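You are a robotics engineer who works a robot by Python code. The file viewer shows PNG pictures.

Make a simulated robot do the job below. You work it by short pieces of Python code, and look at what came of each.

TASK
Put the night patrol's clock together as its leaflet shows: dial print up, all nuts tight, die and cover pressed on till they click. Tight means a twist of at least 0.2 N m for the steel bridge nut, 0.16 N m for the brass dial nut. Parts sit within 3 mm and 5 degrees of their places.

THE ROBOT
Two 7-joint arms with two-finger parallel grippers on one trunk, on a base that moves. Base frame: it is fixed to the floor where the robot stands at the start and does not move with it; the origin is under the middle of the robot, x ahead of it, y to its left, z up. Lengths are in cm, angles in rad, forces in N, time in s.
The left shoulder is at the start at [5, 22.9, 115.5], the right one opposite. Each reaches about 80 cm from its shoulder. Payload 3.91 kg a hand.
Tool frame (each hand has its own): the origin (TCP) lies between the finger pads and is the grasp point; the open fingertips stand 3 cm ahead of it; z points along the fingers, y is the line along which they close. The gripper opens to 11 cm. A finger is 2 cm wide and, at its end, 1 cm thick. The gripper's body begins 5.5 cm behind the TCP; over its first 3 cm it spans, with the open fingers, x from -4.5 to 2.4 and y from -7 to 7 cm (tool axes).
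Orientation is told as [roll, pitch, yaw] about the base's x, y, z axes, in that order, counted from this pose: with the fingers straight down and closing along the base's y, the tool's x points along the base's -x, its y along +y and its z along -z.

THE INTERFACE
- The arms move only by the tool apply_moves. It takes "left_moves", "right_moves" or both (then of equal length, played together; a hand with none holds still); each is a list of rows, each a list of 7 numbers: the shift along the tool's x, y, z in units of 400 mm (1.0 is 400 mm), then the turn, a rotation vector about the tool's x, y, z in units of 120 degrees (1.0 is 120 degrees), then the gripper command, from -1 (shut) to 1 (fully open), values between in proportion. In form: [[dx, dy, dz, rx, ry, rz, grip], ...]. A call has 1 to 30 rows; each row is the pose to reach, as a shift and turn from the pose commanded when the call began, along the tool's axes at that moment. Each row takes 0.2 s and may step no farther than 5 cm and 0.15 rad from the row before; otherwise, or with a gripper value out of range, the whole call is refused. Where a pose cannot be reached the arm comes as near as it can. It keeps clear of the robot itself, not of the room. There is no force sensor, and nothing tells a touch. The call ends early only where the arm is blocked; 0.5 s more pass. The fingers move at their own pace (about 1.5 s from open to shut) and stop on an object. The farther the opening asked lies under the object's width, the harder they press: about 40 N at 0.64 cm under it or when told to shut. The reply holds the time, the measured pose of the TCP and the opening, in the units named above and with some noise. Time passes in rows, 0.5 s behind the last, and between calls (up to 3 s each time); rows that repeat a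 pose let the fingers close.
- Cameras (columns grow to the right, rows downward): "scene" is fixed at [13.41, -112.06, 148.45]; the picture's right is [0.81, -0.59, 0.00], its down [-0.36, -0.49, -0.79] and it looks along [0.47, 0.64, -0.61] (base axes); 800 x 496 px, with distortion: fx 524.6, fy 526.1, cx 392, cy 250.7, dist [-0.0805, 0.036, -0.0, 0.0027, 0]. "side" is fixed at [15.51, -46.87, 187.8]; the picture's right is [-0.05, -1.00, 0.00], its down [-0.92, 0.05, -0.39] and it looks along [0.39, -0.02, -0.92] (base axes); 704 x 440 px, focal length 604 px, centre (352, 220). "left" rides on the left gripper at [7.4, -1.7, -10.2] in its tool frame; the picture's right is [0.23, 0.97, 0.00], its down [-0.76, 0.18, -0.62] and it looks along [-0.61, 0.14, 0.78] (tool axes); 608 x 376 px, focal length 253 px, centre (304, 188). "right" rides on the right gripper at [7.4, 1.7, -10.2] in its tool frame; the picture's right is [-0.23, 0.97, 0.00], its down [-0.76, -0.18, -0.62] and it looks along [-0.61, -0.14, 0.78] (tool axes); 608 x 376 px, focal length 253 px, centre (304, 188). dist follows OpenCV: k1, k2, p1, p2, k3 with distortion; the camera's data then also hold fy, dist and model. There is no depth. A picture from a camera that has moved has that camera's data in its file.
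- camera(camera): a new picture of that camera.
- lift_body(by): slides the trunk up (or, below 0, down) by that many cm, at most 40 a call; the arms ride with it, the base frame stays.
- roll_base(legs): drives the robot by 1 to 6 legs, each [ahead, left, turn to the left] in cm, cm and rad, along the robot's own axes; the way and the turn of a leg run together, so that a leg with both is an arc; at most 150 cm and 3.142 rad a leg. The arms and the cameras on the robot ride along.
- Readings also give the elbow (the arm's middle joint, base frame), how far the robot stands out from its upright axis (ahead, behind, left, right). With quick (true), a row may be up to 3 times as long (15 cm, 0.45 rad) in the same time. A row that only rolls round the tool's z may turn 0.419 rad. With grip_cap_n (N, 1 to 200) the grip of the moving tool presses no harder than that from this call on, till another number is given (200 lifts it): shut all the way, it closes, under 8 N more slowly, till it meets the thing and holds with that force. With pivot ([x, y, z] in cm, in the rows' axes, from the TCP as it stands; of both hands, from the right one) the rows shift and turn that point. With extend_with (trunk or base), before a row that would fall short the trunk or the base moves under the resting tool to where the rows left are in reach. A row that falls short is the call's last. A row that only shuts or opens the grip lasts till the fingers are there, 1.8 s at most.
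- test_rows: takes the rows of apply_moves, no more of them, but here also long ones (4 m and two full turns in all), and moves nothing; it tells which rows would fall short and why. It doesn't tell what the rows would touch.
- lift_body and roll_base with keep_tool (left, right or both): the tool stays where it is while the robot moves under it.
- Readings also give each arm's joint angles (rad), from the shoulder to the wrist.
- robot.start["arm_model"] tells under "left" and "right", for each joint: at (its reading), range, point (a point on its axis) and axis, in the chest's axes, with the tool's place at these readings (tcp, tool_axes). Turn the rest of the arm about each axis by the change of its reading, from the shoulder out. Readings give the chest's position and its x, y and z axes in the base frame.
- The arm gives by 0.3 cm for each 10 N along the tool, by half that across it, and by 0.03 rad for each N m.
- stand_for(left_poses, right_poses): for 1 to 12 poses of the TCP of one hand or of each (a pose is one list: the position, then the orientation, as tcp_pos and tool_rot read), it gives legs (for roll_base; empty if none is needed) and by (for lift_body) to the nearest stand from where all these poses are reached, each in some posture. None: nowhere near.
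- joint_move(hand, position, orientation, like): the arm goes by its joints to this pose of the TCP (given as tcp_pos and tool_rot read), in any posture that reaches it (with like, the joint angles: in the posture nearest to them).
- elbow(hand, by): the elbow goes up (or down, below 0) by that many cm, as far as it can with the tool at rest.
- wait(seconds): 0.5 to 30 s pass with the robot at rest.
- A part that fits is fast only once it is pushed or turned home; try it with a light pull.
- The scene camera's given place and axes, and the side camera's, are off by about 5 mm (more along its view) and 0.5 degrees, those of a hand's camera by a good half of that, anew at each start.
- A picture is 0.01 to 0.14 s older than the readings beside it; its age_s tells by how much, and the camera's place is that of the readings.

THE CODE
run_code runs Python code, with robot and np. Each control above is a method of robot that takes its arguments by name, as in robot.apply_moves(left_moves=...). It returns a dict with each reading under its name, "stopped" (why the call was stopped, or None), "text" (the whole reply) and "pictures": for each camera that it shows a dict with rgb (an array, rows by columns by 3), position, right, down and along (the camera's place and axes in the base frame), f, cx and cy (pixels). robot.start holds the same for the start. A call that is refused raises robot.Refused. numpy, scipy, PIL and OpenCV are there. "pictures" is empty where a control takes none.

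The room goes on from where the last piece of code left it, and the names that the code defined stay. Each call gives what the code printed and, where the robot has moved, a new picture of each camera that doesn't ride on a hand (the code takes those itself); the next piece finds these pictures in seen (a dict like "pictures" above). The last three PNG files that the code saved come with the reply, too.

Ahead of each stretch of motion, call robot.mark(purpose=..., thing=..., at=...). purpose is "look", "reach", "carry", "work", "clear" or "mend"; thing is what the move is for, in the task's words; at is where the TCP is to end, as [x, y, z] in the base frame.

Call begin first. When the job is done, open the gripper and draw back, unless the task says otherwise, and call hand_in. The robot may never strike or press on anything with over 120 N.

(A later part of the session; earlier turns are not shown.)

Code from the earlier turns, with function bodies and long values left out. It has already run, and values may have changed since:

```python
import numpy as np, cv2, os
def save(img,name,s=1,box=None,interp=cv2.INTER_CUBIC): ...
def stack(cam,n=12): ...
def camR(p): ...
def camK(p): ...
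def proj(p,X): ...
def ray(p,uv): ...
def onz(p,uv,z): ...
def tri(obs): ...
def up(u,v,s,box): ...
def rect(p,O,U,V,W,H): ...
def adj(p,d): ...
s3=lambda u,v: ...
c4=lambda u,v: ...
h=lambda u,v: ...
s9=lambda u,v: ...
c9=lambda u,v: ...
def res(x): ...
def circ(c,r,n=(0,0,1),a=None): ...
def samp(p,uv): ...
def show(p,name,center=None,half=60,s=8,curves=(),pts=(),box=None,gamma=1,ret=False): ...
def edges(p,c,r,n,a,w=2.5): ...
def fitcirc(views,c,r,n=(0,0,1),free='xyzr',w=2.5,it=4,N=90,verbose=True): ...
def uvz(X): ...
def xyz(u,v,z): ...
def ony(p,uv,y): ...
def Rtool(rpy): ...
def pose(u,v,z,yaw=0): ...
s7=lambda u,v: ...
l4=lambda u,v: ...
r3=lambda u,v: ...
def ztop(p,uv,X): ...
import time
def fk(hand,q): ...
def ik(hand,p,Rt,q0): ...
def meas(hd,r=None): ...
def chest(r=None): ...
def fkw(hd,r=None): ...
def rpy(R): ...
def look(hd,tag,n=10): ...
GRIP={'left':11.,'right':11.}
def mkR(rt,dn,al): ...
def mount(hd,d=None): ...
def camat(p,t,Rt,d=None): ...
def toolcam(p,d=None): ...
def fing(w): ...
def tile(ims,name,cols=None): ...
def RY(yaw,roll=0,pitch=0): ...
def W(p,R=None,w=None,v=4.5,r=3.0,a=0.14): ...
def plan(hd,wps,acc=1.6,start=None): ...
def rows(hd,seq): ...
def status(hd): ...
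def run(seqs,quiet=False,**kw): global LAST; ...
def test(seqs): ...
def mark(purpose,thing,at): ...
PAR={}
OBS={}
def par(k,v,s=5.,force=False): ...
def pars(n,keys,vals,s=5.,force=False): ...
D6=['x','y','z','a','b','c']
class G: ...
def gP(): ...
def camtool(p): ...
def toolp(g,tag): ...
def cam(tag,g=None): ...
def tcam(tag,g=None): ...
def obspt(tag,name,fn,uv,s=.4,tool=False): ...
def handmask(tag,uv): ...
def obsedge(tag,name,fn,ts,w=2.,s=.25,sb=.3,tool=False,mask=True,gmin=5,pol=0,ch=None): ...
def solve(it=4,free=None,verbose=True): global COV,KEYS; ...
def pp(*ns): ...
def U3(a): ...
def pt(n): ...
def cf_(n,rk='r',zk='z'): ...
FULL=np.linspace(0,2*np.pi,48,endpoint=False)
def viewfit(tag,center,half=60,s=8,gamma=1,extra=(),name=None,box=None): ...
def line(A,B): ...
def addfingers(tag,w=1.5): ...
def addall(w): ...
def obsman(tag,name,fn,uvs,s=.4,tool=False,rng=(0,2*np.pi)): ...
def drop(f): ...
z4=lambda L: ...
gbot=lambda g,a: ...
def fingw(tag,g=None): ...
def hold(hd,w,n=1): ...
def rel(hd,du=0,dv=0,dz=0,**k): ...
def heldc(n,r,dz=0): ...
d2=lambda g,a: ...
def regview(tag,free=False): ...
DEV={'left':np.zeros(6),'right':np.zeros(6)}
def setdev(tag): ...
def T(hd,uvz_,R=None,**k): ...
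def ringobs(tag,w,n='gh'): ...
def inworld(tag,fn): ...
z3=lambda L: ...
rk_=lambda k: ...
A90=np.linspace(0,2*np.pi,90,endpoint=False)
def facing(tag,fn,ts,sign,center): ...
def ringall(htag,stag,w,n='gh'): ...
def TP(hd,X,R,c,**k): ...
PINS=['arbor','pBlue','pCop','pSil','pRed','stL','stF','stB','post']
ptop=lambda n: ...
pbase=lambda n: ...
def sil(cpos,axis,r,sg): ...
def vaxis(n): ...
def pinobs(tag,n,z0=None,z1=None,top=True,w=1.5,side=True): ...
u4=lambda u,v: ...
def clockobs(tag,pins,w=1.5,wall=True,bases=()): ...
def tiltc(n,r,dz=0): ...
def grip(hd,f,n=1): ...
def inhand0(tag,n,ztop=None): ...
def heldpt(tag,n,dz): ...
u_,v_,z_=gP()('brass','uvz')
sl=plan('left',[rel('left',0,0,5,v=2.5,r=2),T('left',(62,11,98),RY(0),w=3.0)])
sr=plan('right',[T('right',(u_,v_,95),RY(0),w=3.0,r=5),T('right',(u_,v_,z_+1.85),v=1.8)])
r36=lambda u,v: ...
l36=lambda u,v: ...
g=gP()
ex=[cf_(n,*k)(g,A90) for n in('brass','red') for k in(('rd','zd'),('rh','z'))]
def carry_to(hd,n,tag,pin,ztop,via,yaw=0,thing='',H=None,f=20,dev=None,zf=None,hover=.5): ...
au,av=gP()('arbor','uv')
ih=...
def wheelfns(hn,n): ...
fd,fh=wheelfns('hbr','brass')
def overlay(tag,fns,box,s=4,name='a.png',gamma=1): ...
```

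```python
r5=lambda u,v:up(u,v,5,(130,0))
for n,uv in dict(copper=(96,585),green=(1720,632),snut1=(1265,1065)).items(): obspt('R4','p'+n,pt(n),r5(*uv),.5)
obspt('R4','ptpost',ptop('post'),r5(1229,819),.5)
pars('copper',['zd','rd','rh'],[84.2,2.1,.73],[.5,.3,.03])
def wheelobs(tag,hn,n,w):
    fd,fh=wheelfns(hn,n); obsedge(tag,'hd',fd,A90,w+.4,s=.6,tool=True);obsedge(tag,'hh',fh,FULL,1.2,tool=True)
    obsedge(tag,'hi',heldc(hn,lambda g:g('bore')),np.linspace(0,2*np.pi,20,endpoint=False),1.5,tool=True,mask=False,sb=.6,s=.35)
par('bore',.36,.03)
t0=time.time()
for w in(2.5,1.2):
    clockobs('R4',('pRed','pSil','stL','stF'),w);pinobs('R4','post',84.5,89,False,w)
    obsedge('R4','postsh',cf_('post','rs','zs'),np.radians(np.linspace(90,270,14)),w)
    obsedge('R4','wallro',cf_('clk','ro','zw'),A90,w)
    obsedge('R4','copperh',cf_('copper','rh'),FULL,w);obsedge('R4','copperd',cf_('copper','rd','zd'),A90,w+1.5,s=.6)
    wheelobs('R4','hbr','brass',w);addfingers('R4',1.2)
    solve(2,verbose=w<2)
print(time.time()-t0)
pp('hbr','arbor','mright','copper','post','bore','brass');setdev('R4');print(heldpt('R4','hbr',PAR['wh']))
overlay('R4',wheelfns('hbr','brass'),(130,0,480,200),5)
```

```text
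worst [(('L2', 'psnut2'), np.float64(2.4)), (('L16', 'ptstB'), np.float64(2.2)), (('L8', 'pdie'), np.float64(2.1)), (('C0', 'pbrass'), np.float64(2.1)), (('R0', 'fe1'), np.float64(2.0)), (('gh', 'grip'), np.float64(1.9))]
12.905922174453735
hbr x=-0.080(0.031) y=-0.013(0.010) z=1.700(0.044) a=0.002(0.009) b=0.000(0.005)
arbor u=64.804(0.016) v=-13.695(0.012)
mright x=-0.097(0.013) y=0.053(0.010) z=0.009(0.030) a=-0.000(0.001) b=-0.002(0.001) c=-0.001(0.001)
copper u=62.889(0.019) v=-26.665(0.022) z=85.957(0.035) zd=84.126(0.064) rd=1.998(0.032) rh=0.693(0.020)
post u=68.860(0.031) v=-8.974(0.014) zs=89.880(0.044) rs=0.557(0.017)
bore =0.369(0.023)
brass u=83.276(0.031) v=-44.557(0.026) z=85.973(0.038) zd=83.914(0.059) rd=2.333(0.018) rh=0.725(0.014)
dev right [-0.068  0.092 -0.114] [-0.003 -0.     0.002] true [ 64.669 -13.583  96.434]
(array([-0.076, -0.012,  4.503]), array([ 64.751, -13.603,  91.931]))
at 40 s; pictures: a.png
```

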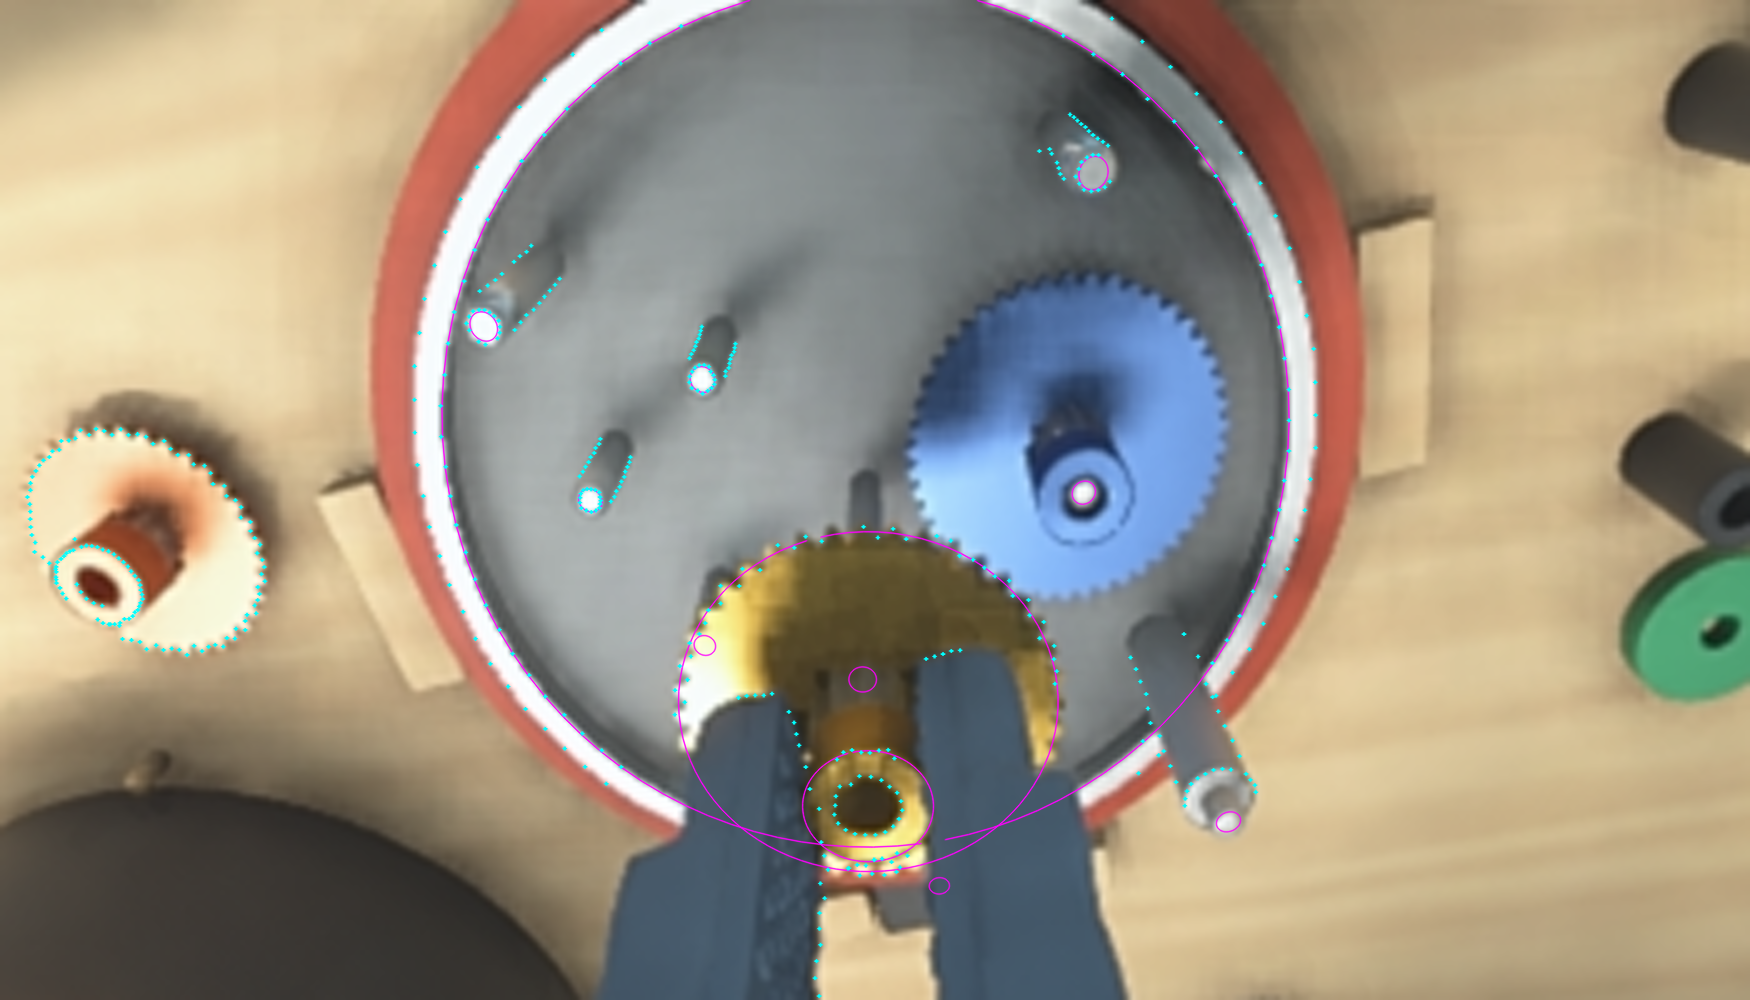

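```python
def engage(hd,tag,hn,pin,ztop,H=None,depth=.6,gain=.85,R=None):
    H=H or PAR['wh']; c,X=heldpt(tag,hn,H); e=gain*(gP()(pin,'uv')-X[:2]); print('corr',e)
    run({hd:plan(hd,[rel(hd,e[0],e[1],ztop+.25-X[2],v=.4,r=0),rel(hd,e[0],e[1],ztop-depth-X[2],v=.4)])})
def quick(hd,tag,pins,held=None,ws=(2.5,1.2),n=8):
    look(hd,tag,n);regview(tag,True); fr=['v'+tag+'.']
    if held:
        hn,src,n_=held; pars(hn,'xyzab',gP()(src,'xyzab'),[.1,.02,.2,.03,.01],True); fr.append(hn+'.')
    for w in ws:
        clockobs(tag,pins,w)
        if held: wheelobs(tag,hn,n_,w)
        solve(2,free=fr,verbose=False)
    setdev(tag)
    if held: pp(hn); print('bottom',heldpt(tag,hn,PAR['wh'])[1])
engage('right','R4','hbr','arbor',PAR['pin.za'])
quick('right','R5',('pRed','pSil','stL','stF'),('hbr2','hbr','brass'))
```

```text
corr [ 0.045 -0.078]
right t 40.4 cmd [ 64.781 -13.753  95.539] meas-cmd [-0.08  0.08 -0.09] fk-cmd [-0.19  0.08 -0.01] rot [-0.005  0.     0.003] fkrot [-0.001 -0.002  0.003] open 1.38 q [1.452, 0.33, -1.492, 1.95, -1.663, 1.649, -1.531] elb [ 64. -44. 112.] chest z 115.75
dev right [-0.04   0.014 -0.109] [-0.003 -0.001  0.003] true [ 64.741 -13.739  95.431]
hbr2 x=-0.099(0.045) y=-0.013(0.011) z=1.727(0.073) a=0.006(0.012) b=0.000(0.008)
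bottom [ 64.833 -13.758  90.902]
at 40 s; pictures: scene, side
```

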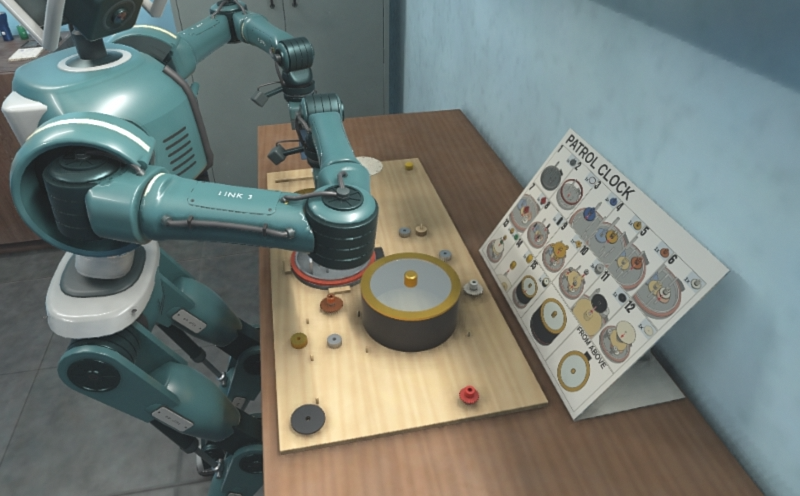

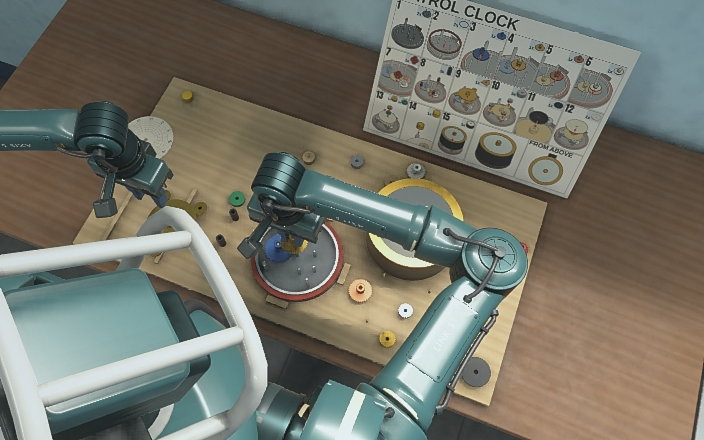

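```python
run({'right':plan('right',[rel('right',-.01,.04,-5.6,v=1.3,r=0),rel('right',-.01,.04,-6.82,v=.6)])})
quick('right','R6',('pRed','pSil','stL','stF'),('hbr3','hbr','brass'))
overlay('R6',wheelfns('hbr3','brass'),(100,0,480,230),4.5)
```

```text
right t 42.2 cmd [ 64.771 -13.713  88.719] meas-cmd [-0.06 -0.05 -0.04] fk-cmd [-0.18  0.05  0.05] rot [-0.003  0.     0.003] fkrot [-0.002  0.     0.002] open 1.38 q [1.344, 0.33, -1.6, 1.913, -1.808, 1.548, -1.553] elb [ 63. -44. 109.] chest z 115.75
dev right [-0.042 -0.01  -0.035] [-0.002  0.     0.003] true [ 64.729 -13.722  88.685]
hbr3 x=-0.118(0.046) y=0.009(0.011) z=1.690(0.074) a=0.011(0.017) b=0.001(0.008)
bottom [ 64.819 -13.716  84.192]
at 42 s; pictures: scene, side, a.png
```

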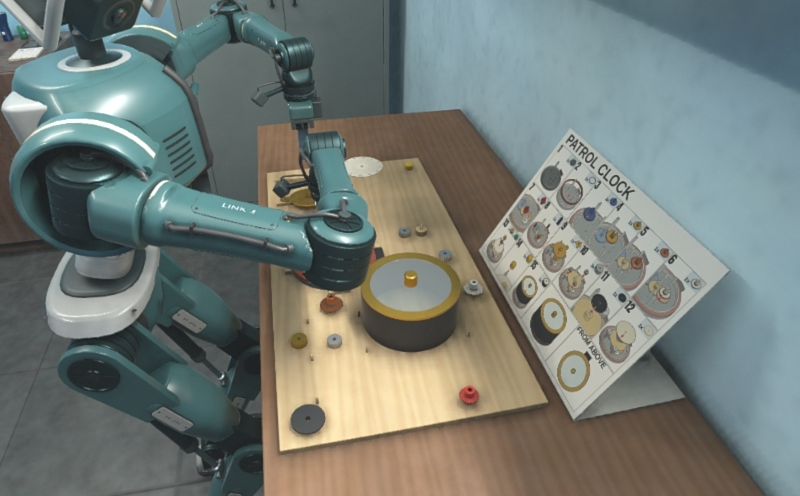

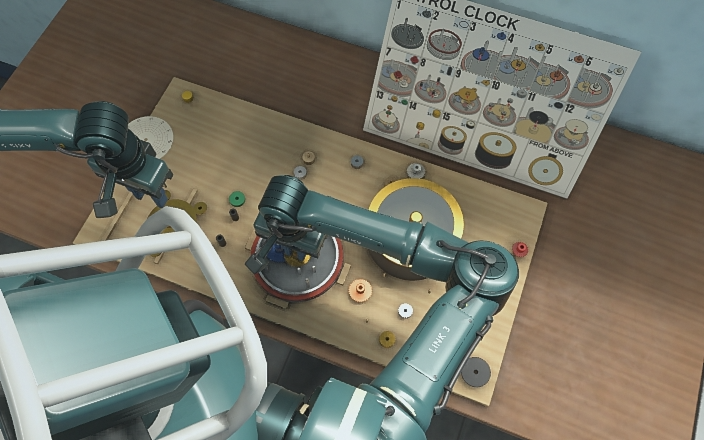

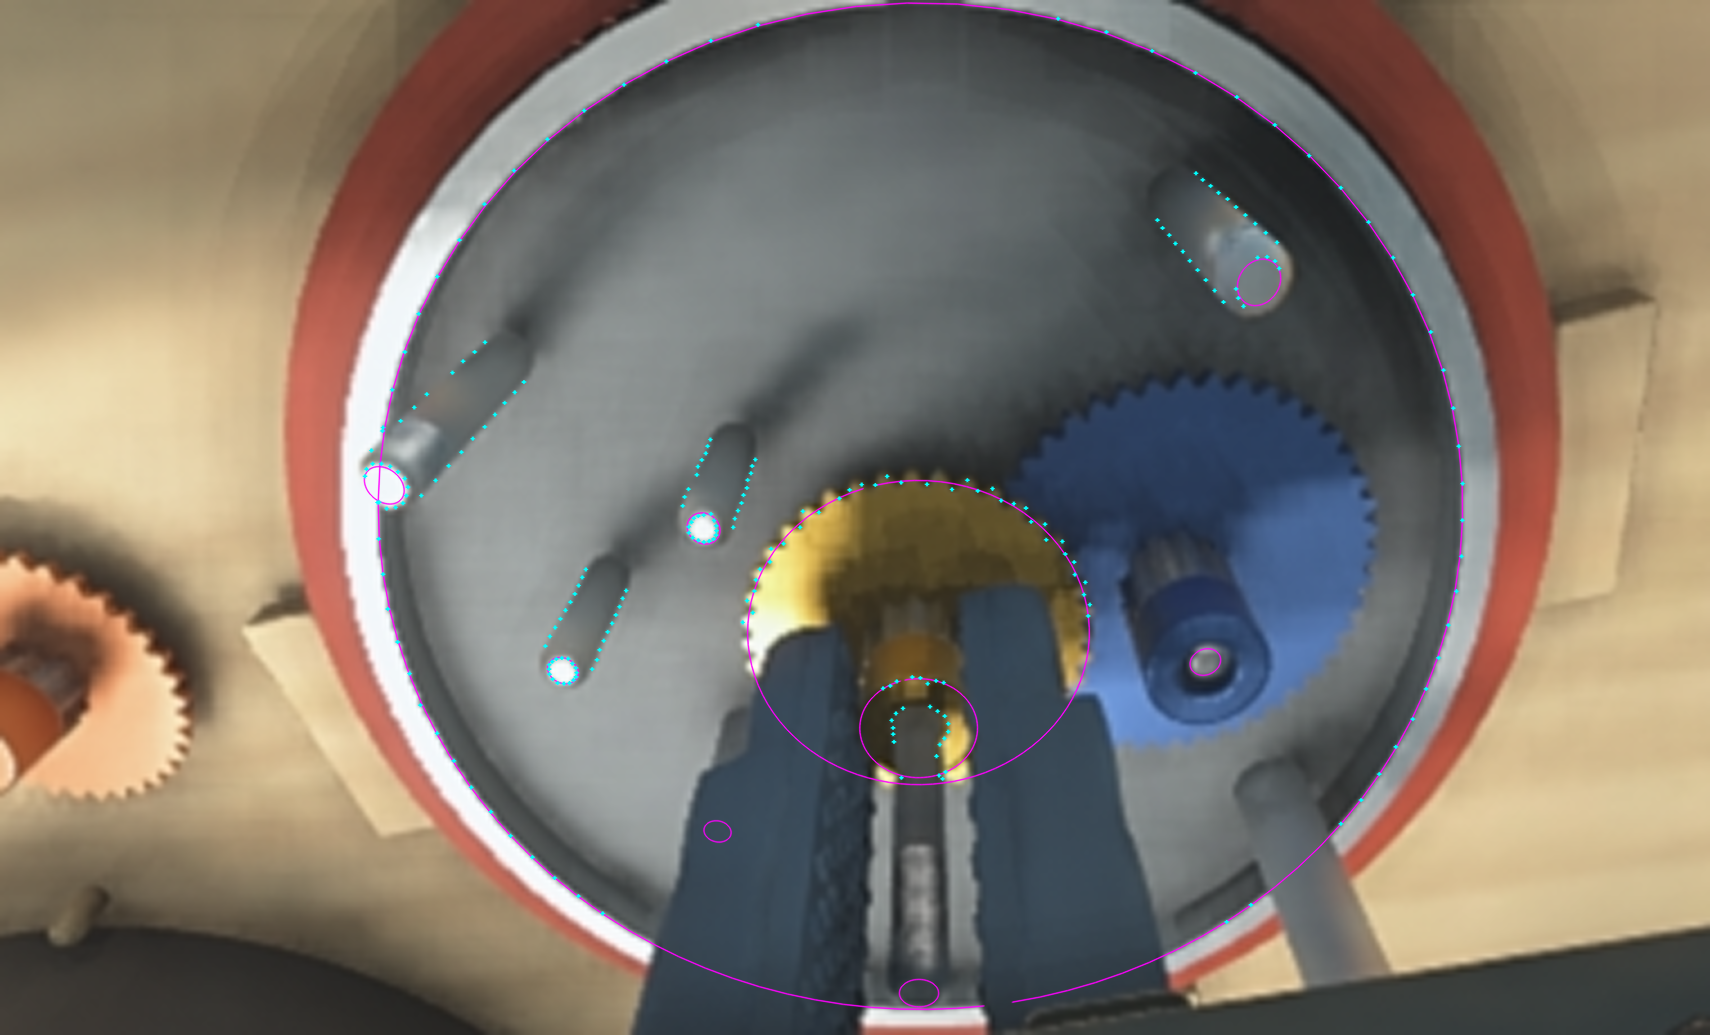

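```python
def release(hd,w,thing,at): 
    mark('clear',thing,at); run({hd:hold(hd,w)},grip_cap_n=200,quiet=True)
release('right',2.05,'brass wheel',U3([64.8,-13.7,95]))
u_,v_,z_=gP()('copper','uvz'); yc=np.radians(-35)
DEV['right']=np.r_[U3([-.06,-.03,-.08]),-.002,0,.002]
mark('reach','copper wheel',U3([u_,v_,z_+1.8]))
run({'right':plan('right',[rel('right',0,0,6.8,v=2.5,r=.8),T('right',(u_,v_,94.5),RY(yc),w=3.0,r=3),T('right',(u_,v_,z_+1.8),v=1.8)])})
def pickview(hd,tag,n,others=(),box=(170,60,440,230),pins=(),w0=2.5):
    look(hd,tag);regview(tag); fr=['v'+tag+'.',n+'.']
    for w in(w0+1,w0,1.2):
        obsedge(tag,n+'d',cf_(n,'rd','zd'),A90,w+.4,s=.6);obsedge(tag,n+'h',cf_(n,'rh','z'),FULL,min(w,2))
        obsedge(tag,n+'i',lambda g,a:circ(U3(g(n,'uvz')),g('bore'),(0,0,1),a),np.linspace(0,2*np.pi,20,endpoint=False),w,mask=False,sb=.6,s=.35)
        if pins: clockobs(tag,pins,w)
        solve(2,free=fr,verbose=False)
    addfingers(tag,1.2);solve(2,verbose=False)
    pp(n);setdev(tag);g=gP()
    viewfit(tag,None,s=6,box=box,extra=[cf_(n,*k)(g,A90) for k in(('rd','zd'),('rh','z'))],name='a.png')
pickview('right','R7','copper',box=(170,30,460,230))
```

```text
right t 45.8 cmd [ 62.949 -26.635  87.837] meas-cmd [-0.14 -0.03 -0.03] fk-cmd [-0.11  0.03 -0.06] rot [ 0.    -0.006 -0.005] fkrot [ 0.001 -0.004 -0.004] open 2.98 q [1.26, 0.784, -1.562, 2.194, -1.874, 1.524, -1.108] elb [ 56. -56. 109.] chest z 115.76
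copper u=62.881(0.017) v=-26.679(0.020) z=85.964(0.034) zd=84.130(0.048) rd=2.007(0.019) rh=0.714(0.014)
dev right [-0.05   0.068 -0.099] [ 0.    -0.003 -0.003] true [ 62.899 -26.567  87.738]
at 46 s; pictures: scene, side, a.png
```

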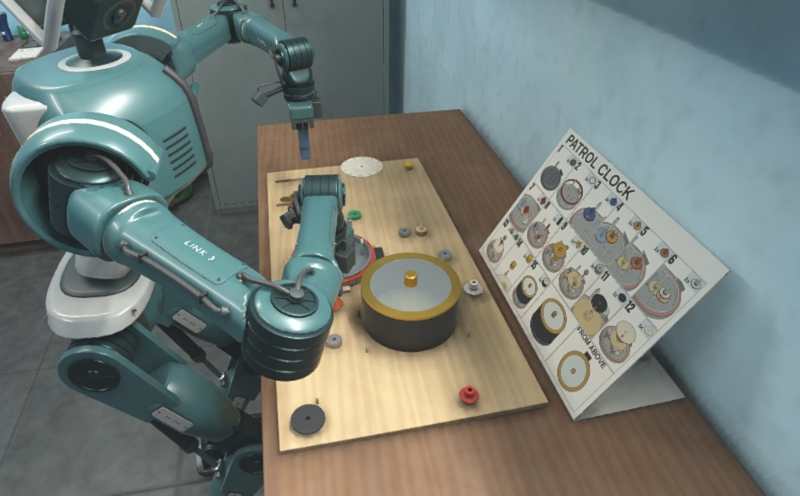

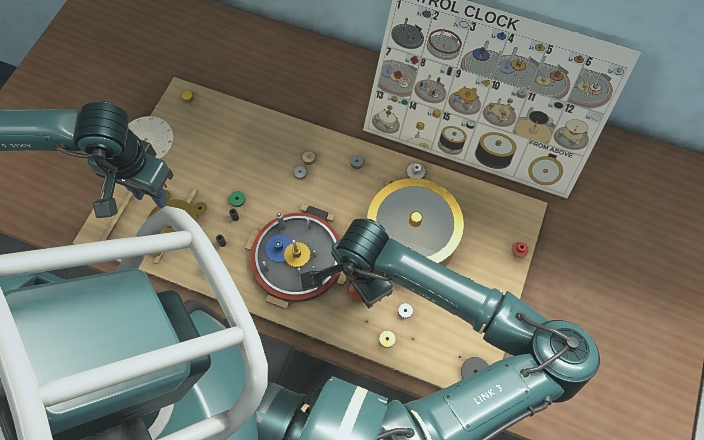

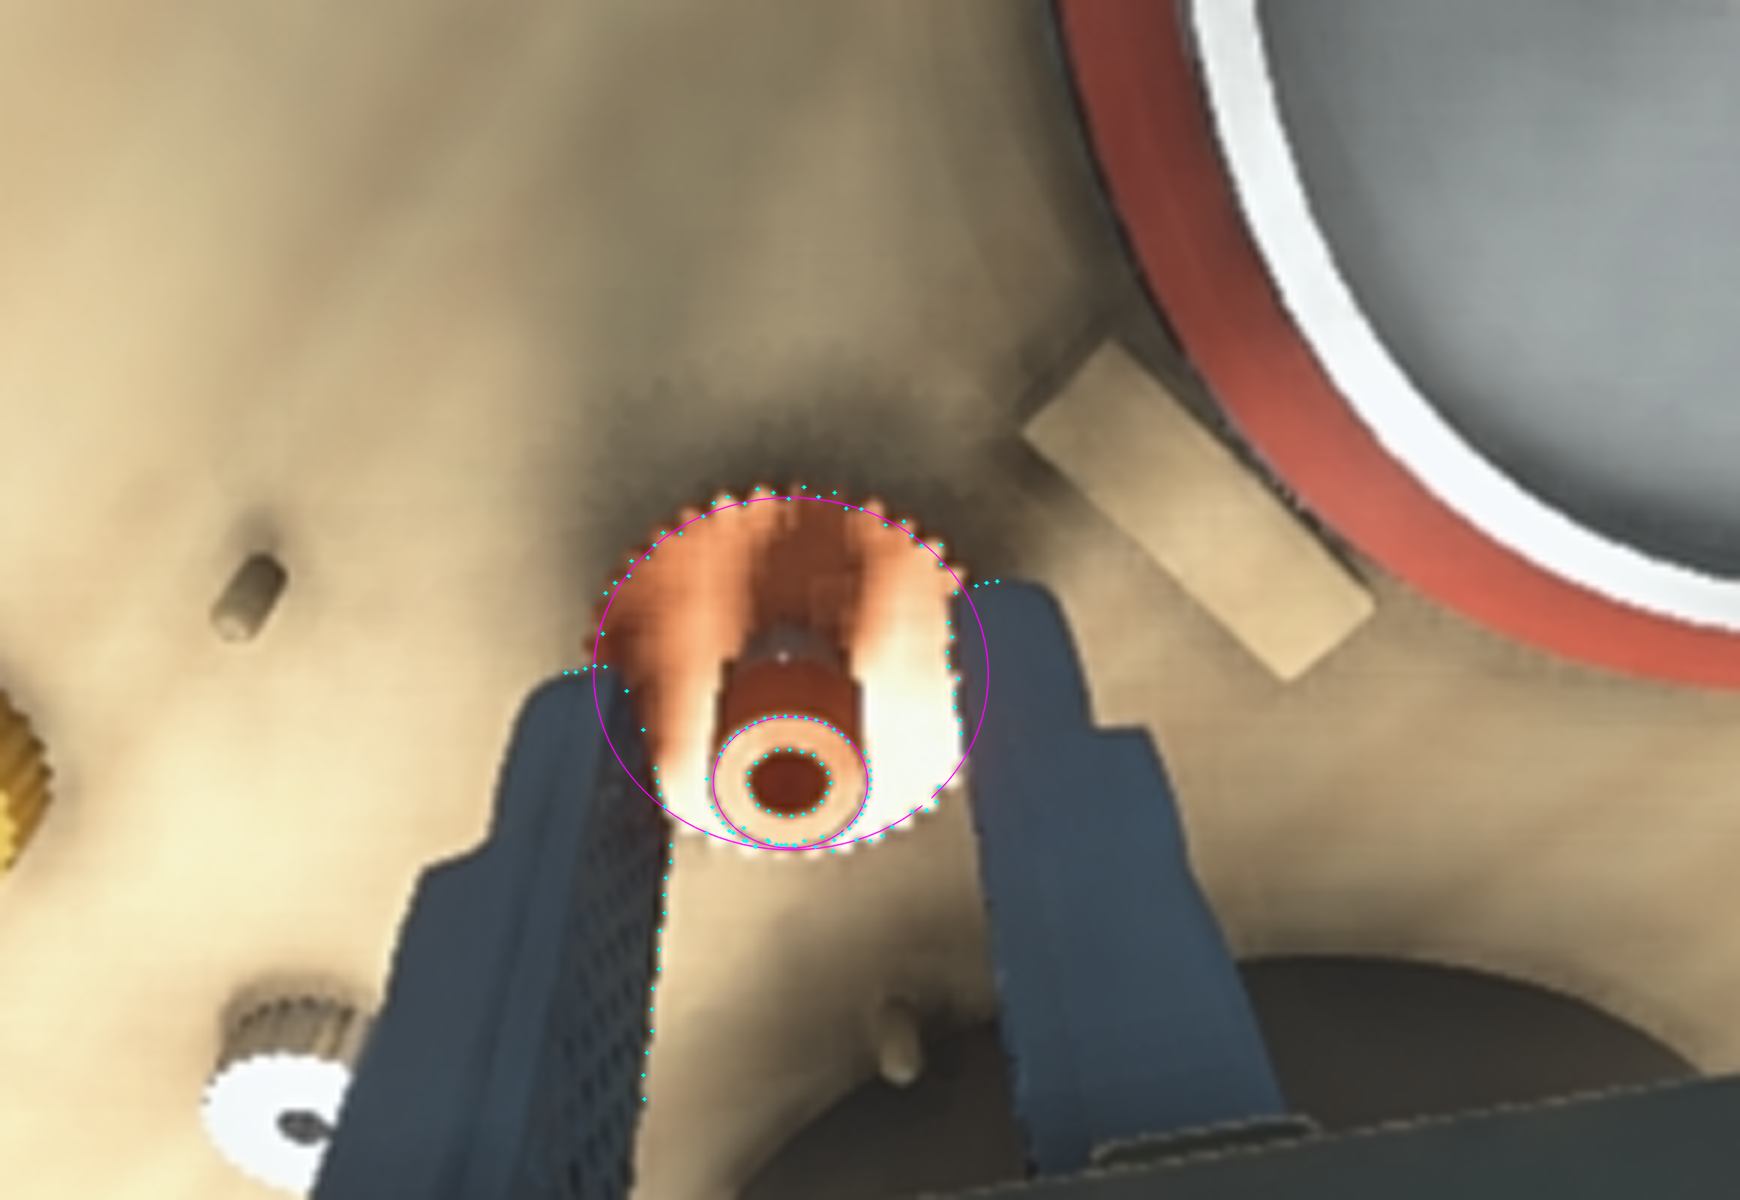

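```python
pu,pv=gP()('pCop','uv')
devR=np.r_[U3([-.06,.03,-.09]),-.002,-.001,0]
ih=carry_to('right','copper','R7','pCop',PAR['pin.zw'],[(62.9,-26.6,88.8,yc,dict(v=2.5,r=3)),(pu,pv-.1,88.8,yc,dict(r=1.2,v=3))],yaw=yc,thing='copper wheel',dev=devR)
def hoverview(hd,tag,hn,n,ih,pins,pin,box=(130,0,480,240),s=4.6):
    look(hd,tag);regview(tag);pars(hn,'xyzab',ih,[.1,.02,.05,.015,.005],True)
    for w in(3,2,1.2):
        clockobs(tag,pins,w);obsedge(tag,'wallro',cf_('clk','ro','zw'),A90,min(w,2));wheelobs(tag,hn,n,w)
        solve(2,free=['v'+tag+'.',hn+'.'],verbose=False)
    solve(1,verbose=False)
    pp(hn,pin);setdev(tag);print('bottom',heldpt(tag,hn,PAR['wh'])[1]);overlay(tag,wheelfns(hn,n),box,s)
hoverview('right','R8','hc','copper',ih,('pRed','stL','stF','arbor'),'pCop')
```

```text
inhand [-0.05   0.     1.773 -0.     0.   ]
right t 47.3 cmd [ 62.949 -26.635  87.837] meas-cmd [-0.14 -0.03 -0.04] fk-cmd [-0.11  0.03 -0.07] rot [-0.001 -0.004 -0.005] fkrot [ 0.001 -0.004 -0.004] open 1.39 q [1.26, 0.784, -1.562, 2.194, -1.874, 1.524, -1.108] elb [ 56. -56. 109.] chest z 115.75
right t 49.4 cmd [ 65.922 -16.727  92.016] meas-cmd [ 0.04 -0.02 -0.07] fk-cmd [-0.04  0.07  0.09] rot [-0.001 -0.001  0.006] fkrot [ 0.    -0.004  0.004] open 1.39 q [1.358, 0.428, -1.499, 1.962, -1.758, 1.625, -1.012] elb [ 63. -47. 110.] chest z 115.75
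hc x=-0.052(0.030) y=-0.007(0.010) z=1.762(0.044) a=-0.005(0.012) b=-0.000(0.005)
pCop u=65.900(0.016) v=-16.729(0.013)
dev right [ 0.075  0.038 -0.018] [ 0.    -0.003  0.004] true [ 65.996 -16.69   91.998]
bottom [ 66.049 -16.72   87.432]
at 49 s; pictures: scene, side, a.png
```

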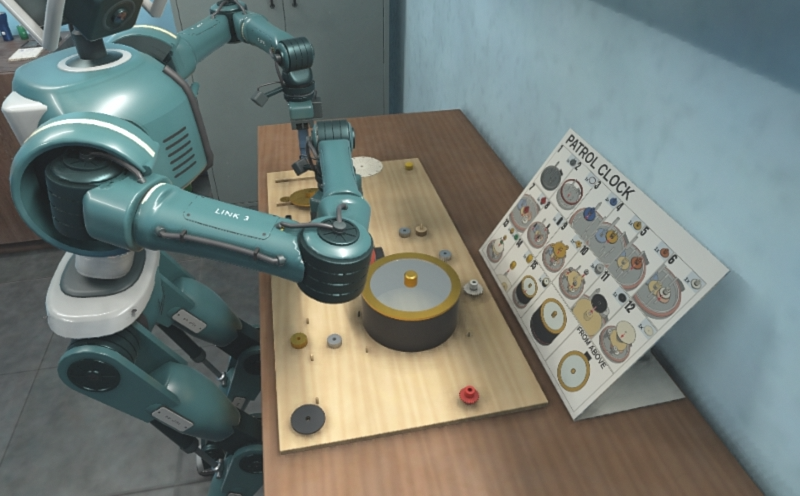

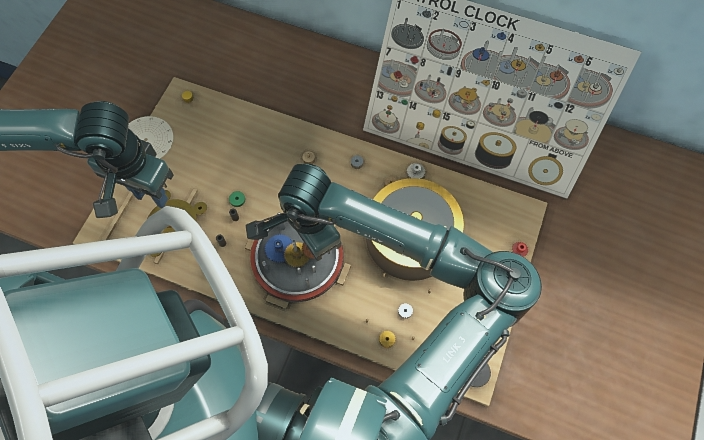

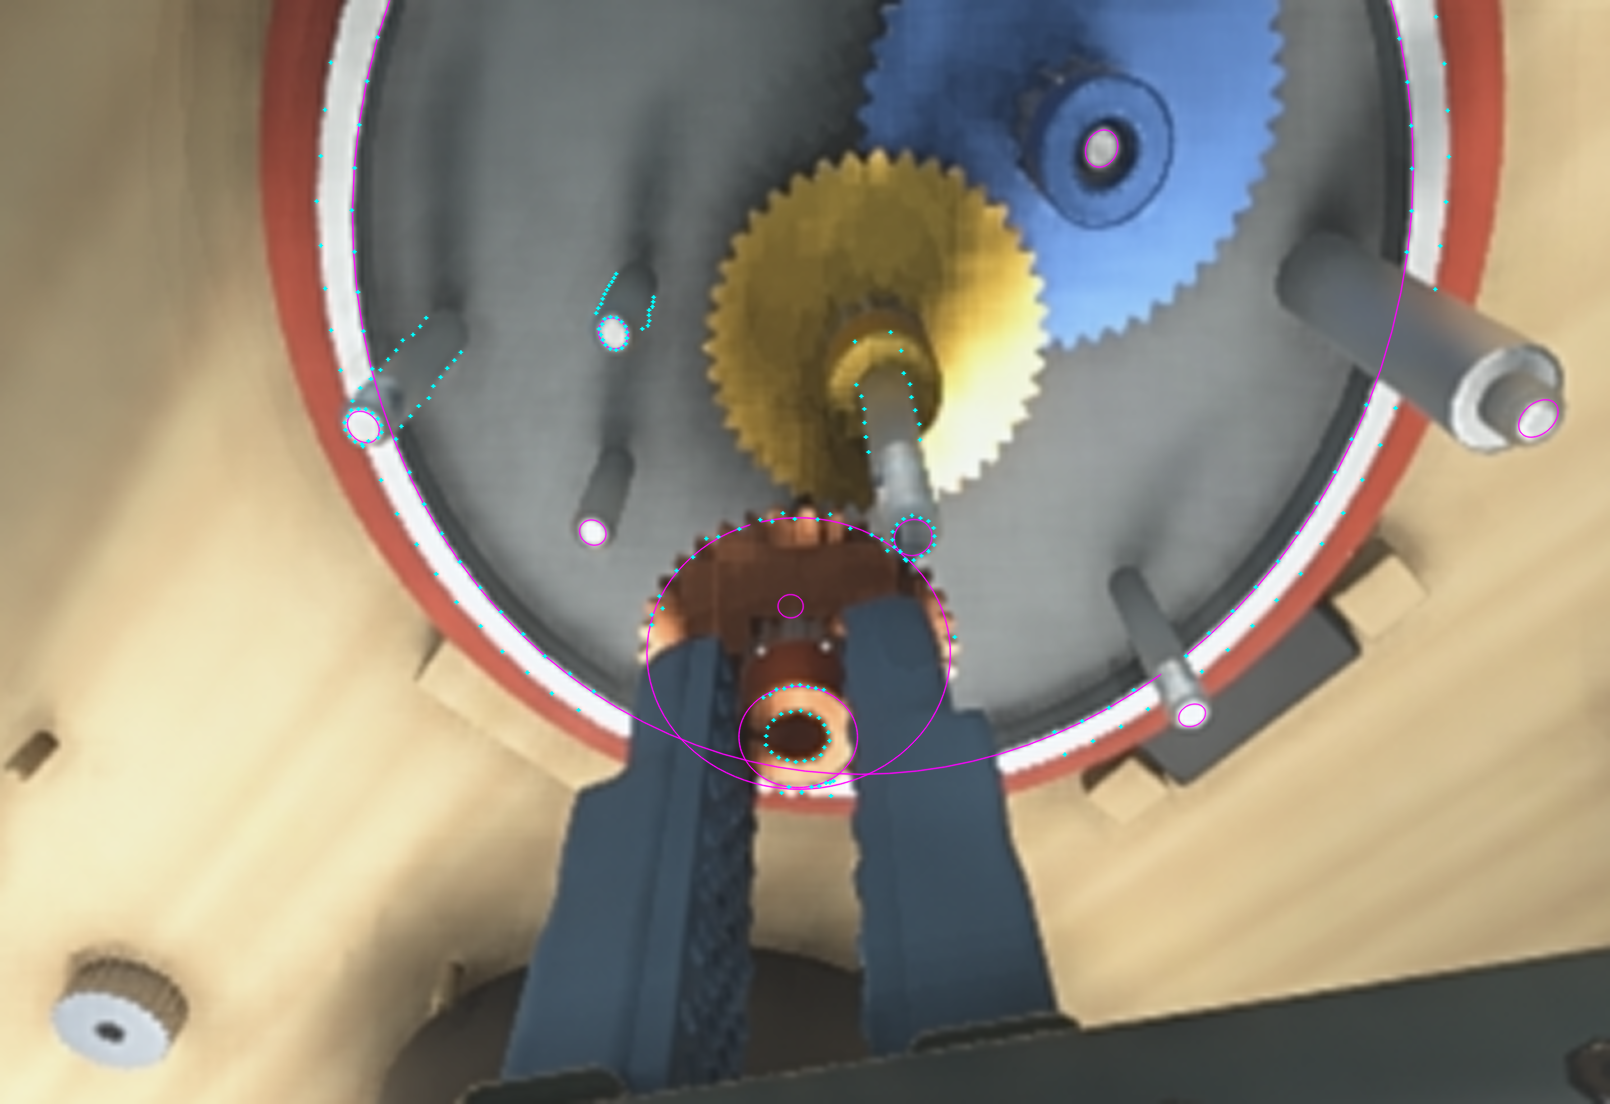

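```python
r46=lambda u,v:up(u,v,4.6,(130,0))
obspt('R8','ptpost',ptop('post'),r46(1539,420),.4);obspt('R8','ptstB',ptop('stB'),r46(1191,714),.4);obspt('R8','psnut3',pt('snut3'),r46(109,1030),.5);obspt('R8','ptpSil',ptop('pSil'),r46(592,532),.4)
def seat(hd,tag,hn,n,pin,pins,t1,t2,box=(100,0,480,230),ztop=None):
    z0=DEV[hd][2]; engage(hd,tag,hn,pin,ztop or PAR['pin.zw'])
    quick(hd,t1,pins,(hn+'2',hn,n))
    X=heldpt(t1,hn+'2',PAR['wh'])[1]
    if DEV[hd][2]-z0>.2 or abs(PAR[hn+'2.z']-PAR[hn+'.z'])>.17 or abs(PAR[hn+'2.a'])>.05:
        print('RESISTANCE'); overlay(t1,wheelfns(hn+'2',n),box,4.5); return False
    e=.5*(gP()(pin,'uv')-X[:2]); dz=PAR['clk.zf']-.08-heldpt(t1,hn,PAR['wh'])[1][2]
    run({hd:plan(hd,[rel(hd,e[0],e[1],dz,v=.7)])})
    quick(hd,t2,pins,(hn+'3',hn,n)); overlay(t2,wheelfns(hn+'3',n),box,4.5); return True
seat('right','R8','hc','copper','pCop',('pRed','pSil','stF','stB'),'R9','R10')
```

```text
corr [-0.127 -0.008]
right t 50.7 cmd [ 65.794 -16.735  90.833] meas-cmd [ 0.1   0.01 -0.02] fk-cmd [-0.07 -0.06 -0.04] rot [ 0.002 -0.006  0.003] fkrot [ 0.001 -0.005  0.001] open 1.39 q [1.335, 0.435, -1.518, 1.965, -1.789, 1.604, -1.011] elb [ 62. -47. 109.] chest z 115.75
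dev right [ 0.052 -0.046 -0.057] [ 0.001 -0.006  0.002] true [ 65.847 -16.781  90.777]
hc2 x=0.001(0.045) y=0.004(0.012) z=1.698(0.075) a=0.009(0.015) b=-0.000(0.009)
bottom [ 65.839 -16.74   86.275]
right t 51.8 cmd [ 65.825 -16.73   88.729] meas-cmd [0.08 0.01 0.06] fk-cmd [-0.14 -0.04  0.03] rot [ 0.002 -0.006  0.003] fkrot [ 0.001 -0.004  0.003] open 1.39 q [1.302, 0.433, -1.548, 1.95, -1.833, 1.573, -1.019] elb [ 62. -47. 108.] chest z 115.75
dev right [ 0.014 -0.032  0.003] [ 0.001 -0.005  0.003] true [ 65.839 -16.762  88.732]
hc3 x=-0.057(0.050) y=-0.002(0.013) z=1.796(0.082) a=0.011(0.011) b=-0.004(0.009)
bottom [ 65.865 -16.766  84.132]
at 52 s; pictures: scene, side, a.png
```

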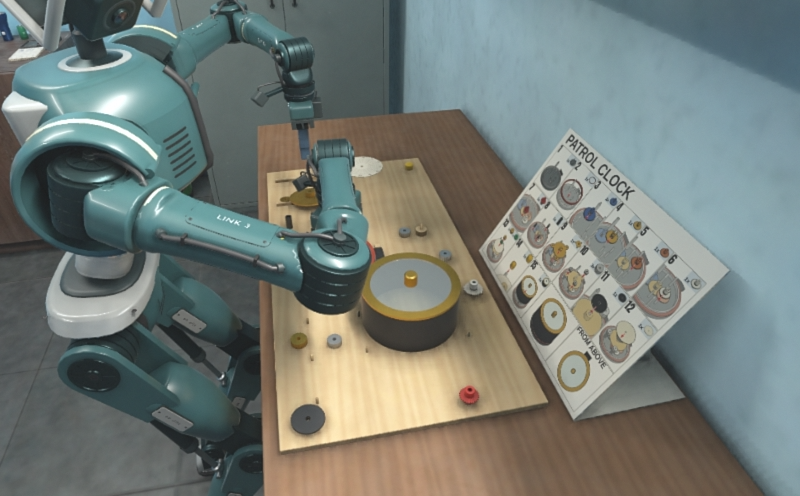

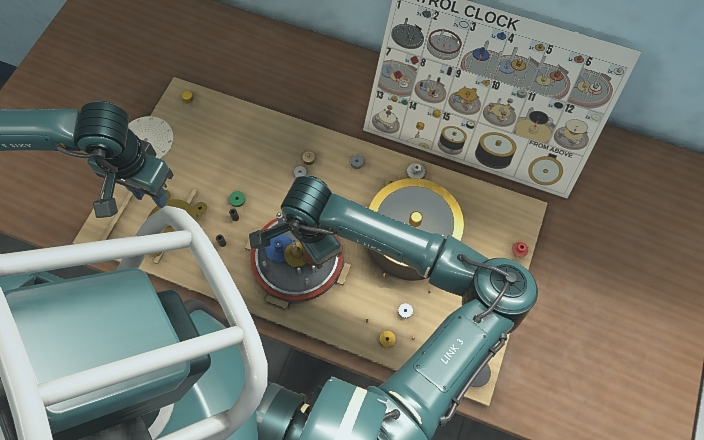

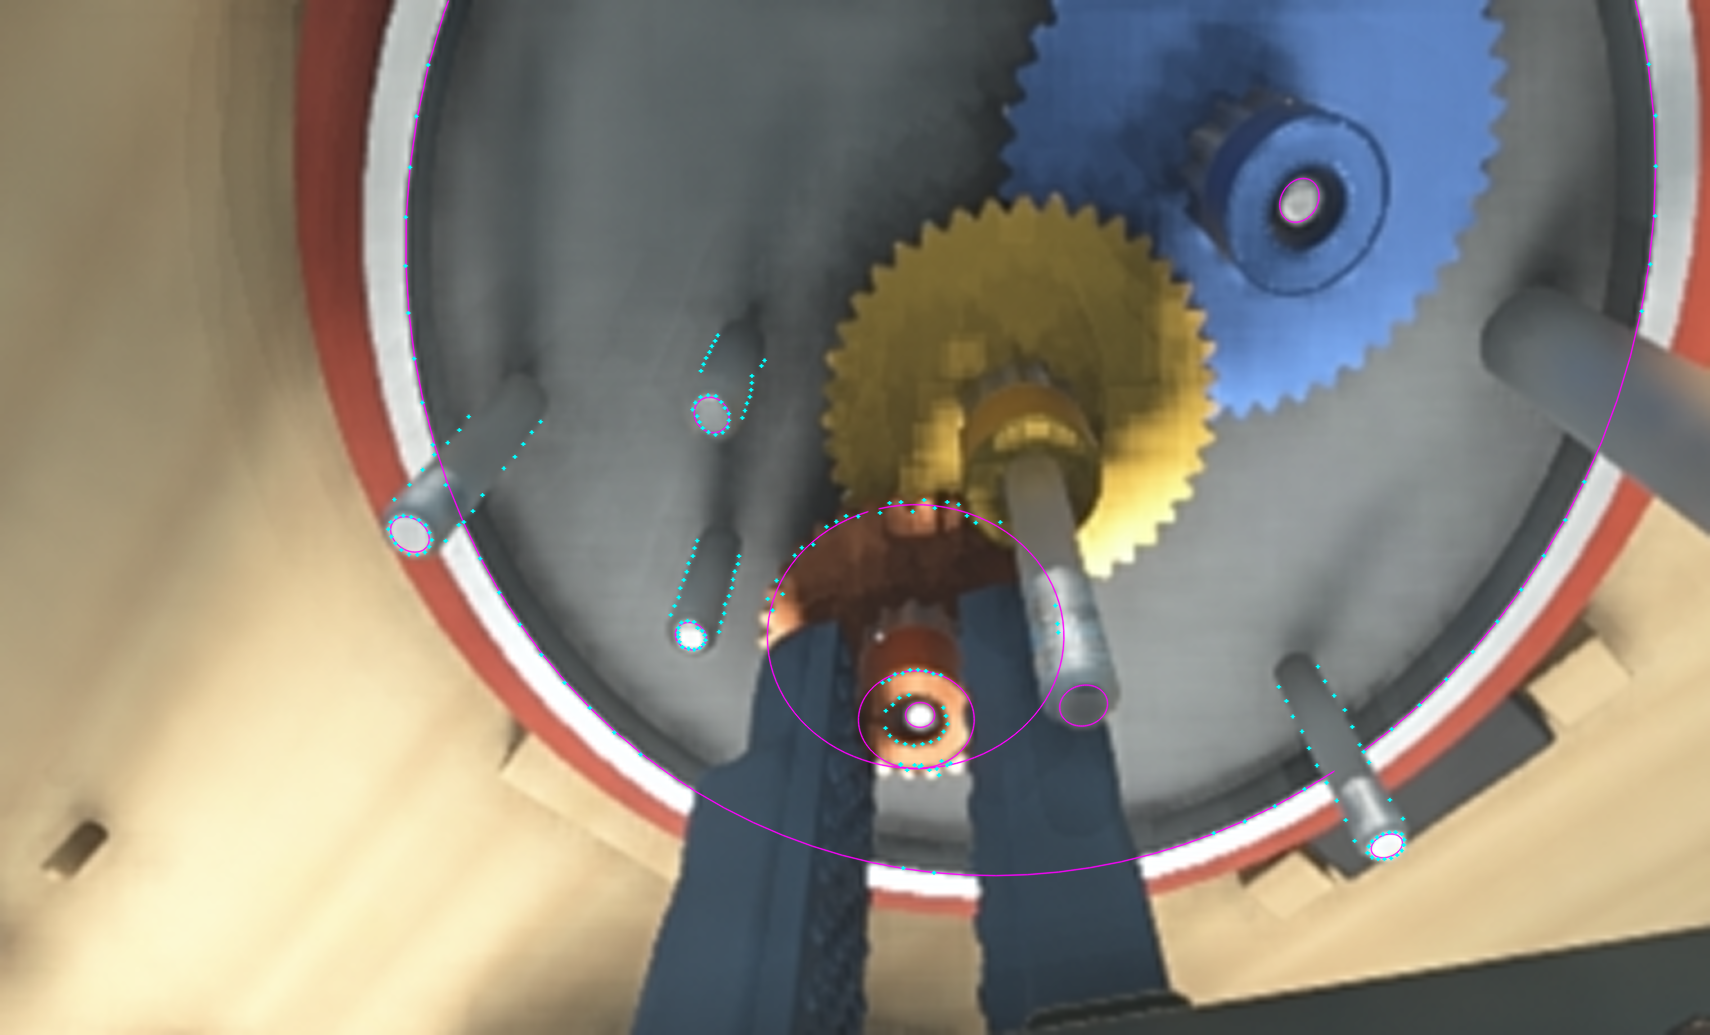

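```python
st2=onz(cam('L2'),h(556,430),84.7);print('stand2',uvz(st2)); pp('silver')
pars('silver',['zd','rd','rh'],[84.45,1.75,.72],[.3,.3,.03])
u_,v_,z_=gP()('silver','uvz'); ys=np.radians(-14)
assert np.linalg.norm(uvz(st2)[:2]-[u_,v_+2])>2.8
DEV['right']=np.r_[U3([-.05,-.05,-.08]),-.002,0,.002]
GRIP['right']=2.05
s=plan('right',[rel('right',0,0,5.5,v=2.5,r=1.5),T('right',(76,-22,96),r=5),T('right',(u_,v_,94),RY(ys),w=3.0,r=3),T('right',(u_,v_,z_+1.8),v=1.8)])
t=test({'right':s})
if 'every row' in t:
    release('right',2.05,'copper wheel',U3([65.9,-16.7,94]))
    mark('reach','silver wheel',U3([u_,v_,z_+1.8]))
    run({'right':s})
    pickview('right','R11','silver',box=(170,30,460,230))
```

```text
stand2 [ 84.716 -24.712  84.7  ]
silver u=88.915(-1.000) v=-28.166(-1.000) z=85.983(-1.000)
13 rows: every row is in reach
right t 55.6 cmd [ 88.965 -28.116  87.863] meas-cmd [0.14 0.14 0.12] fk-cmd [-0.07  0.11  0.02] rot [ 0.001 -0.001  0.001] fkrot [0.003 0.    0.004] open 3.02 q [1.372, 0.332, -1.485, 0.948, -1.731, 1.477, -2.283] elb [ 64. -44. 110.] chest z 115.75
silver u=88.908(0.038) v=-28.158(0.032) z=85.981(0.037) zd=84.460(0.056) rd=1.753(0.024) rh=0.740(0.016)
dev right [0.055 0.085 0.081] [ 0.001 -0.001  0.002] true [ 89.02  -28.031  87.943]
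at 56 s; pictures: scene, side, a.png
```

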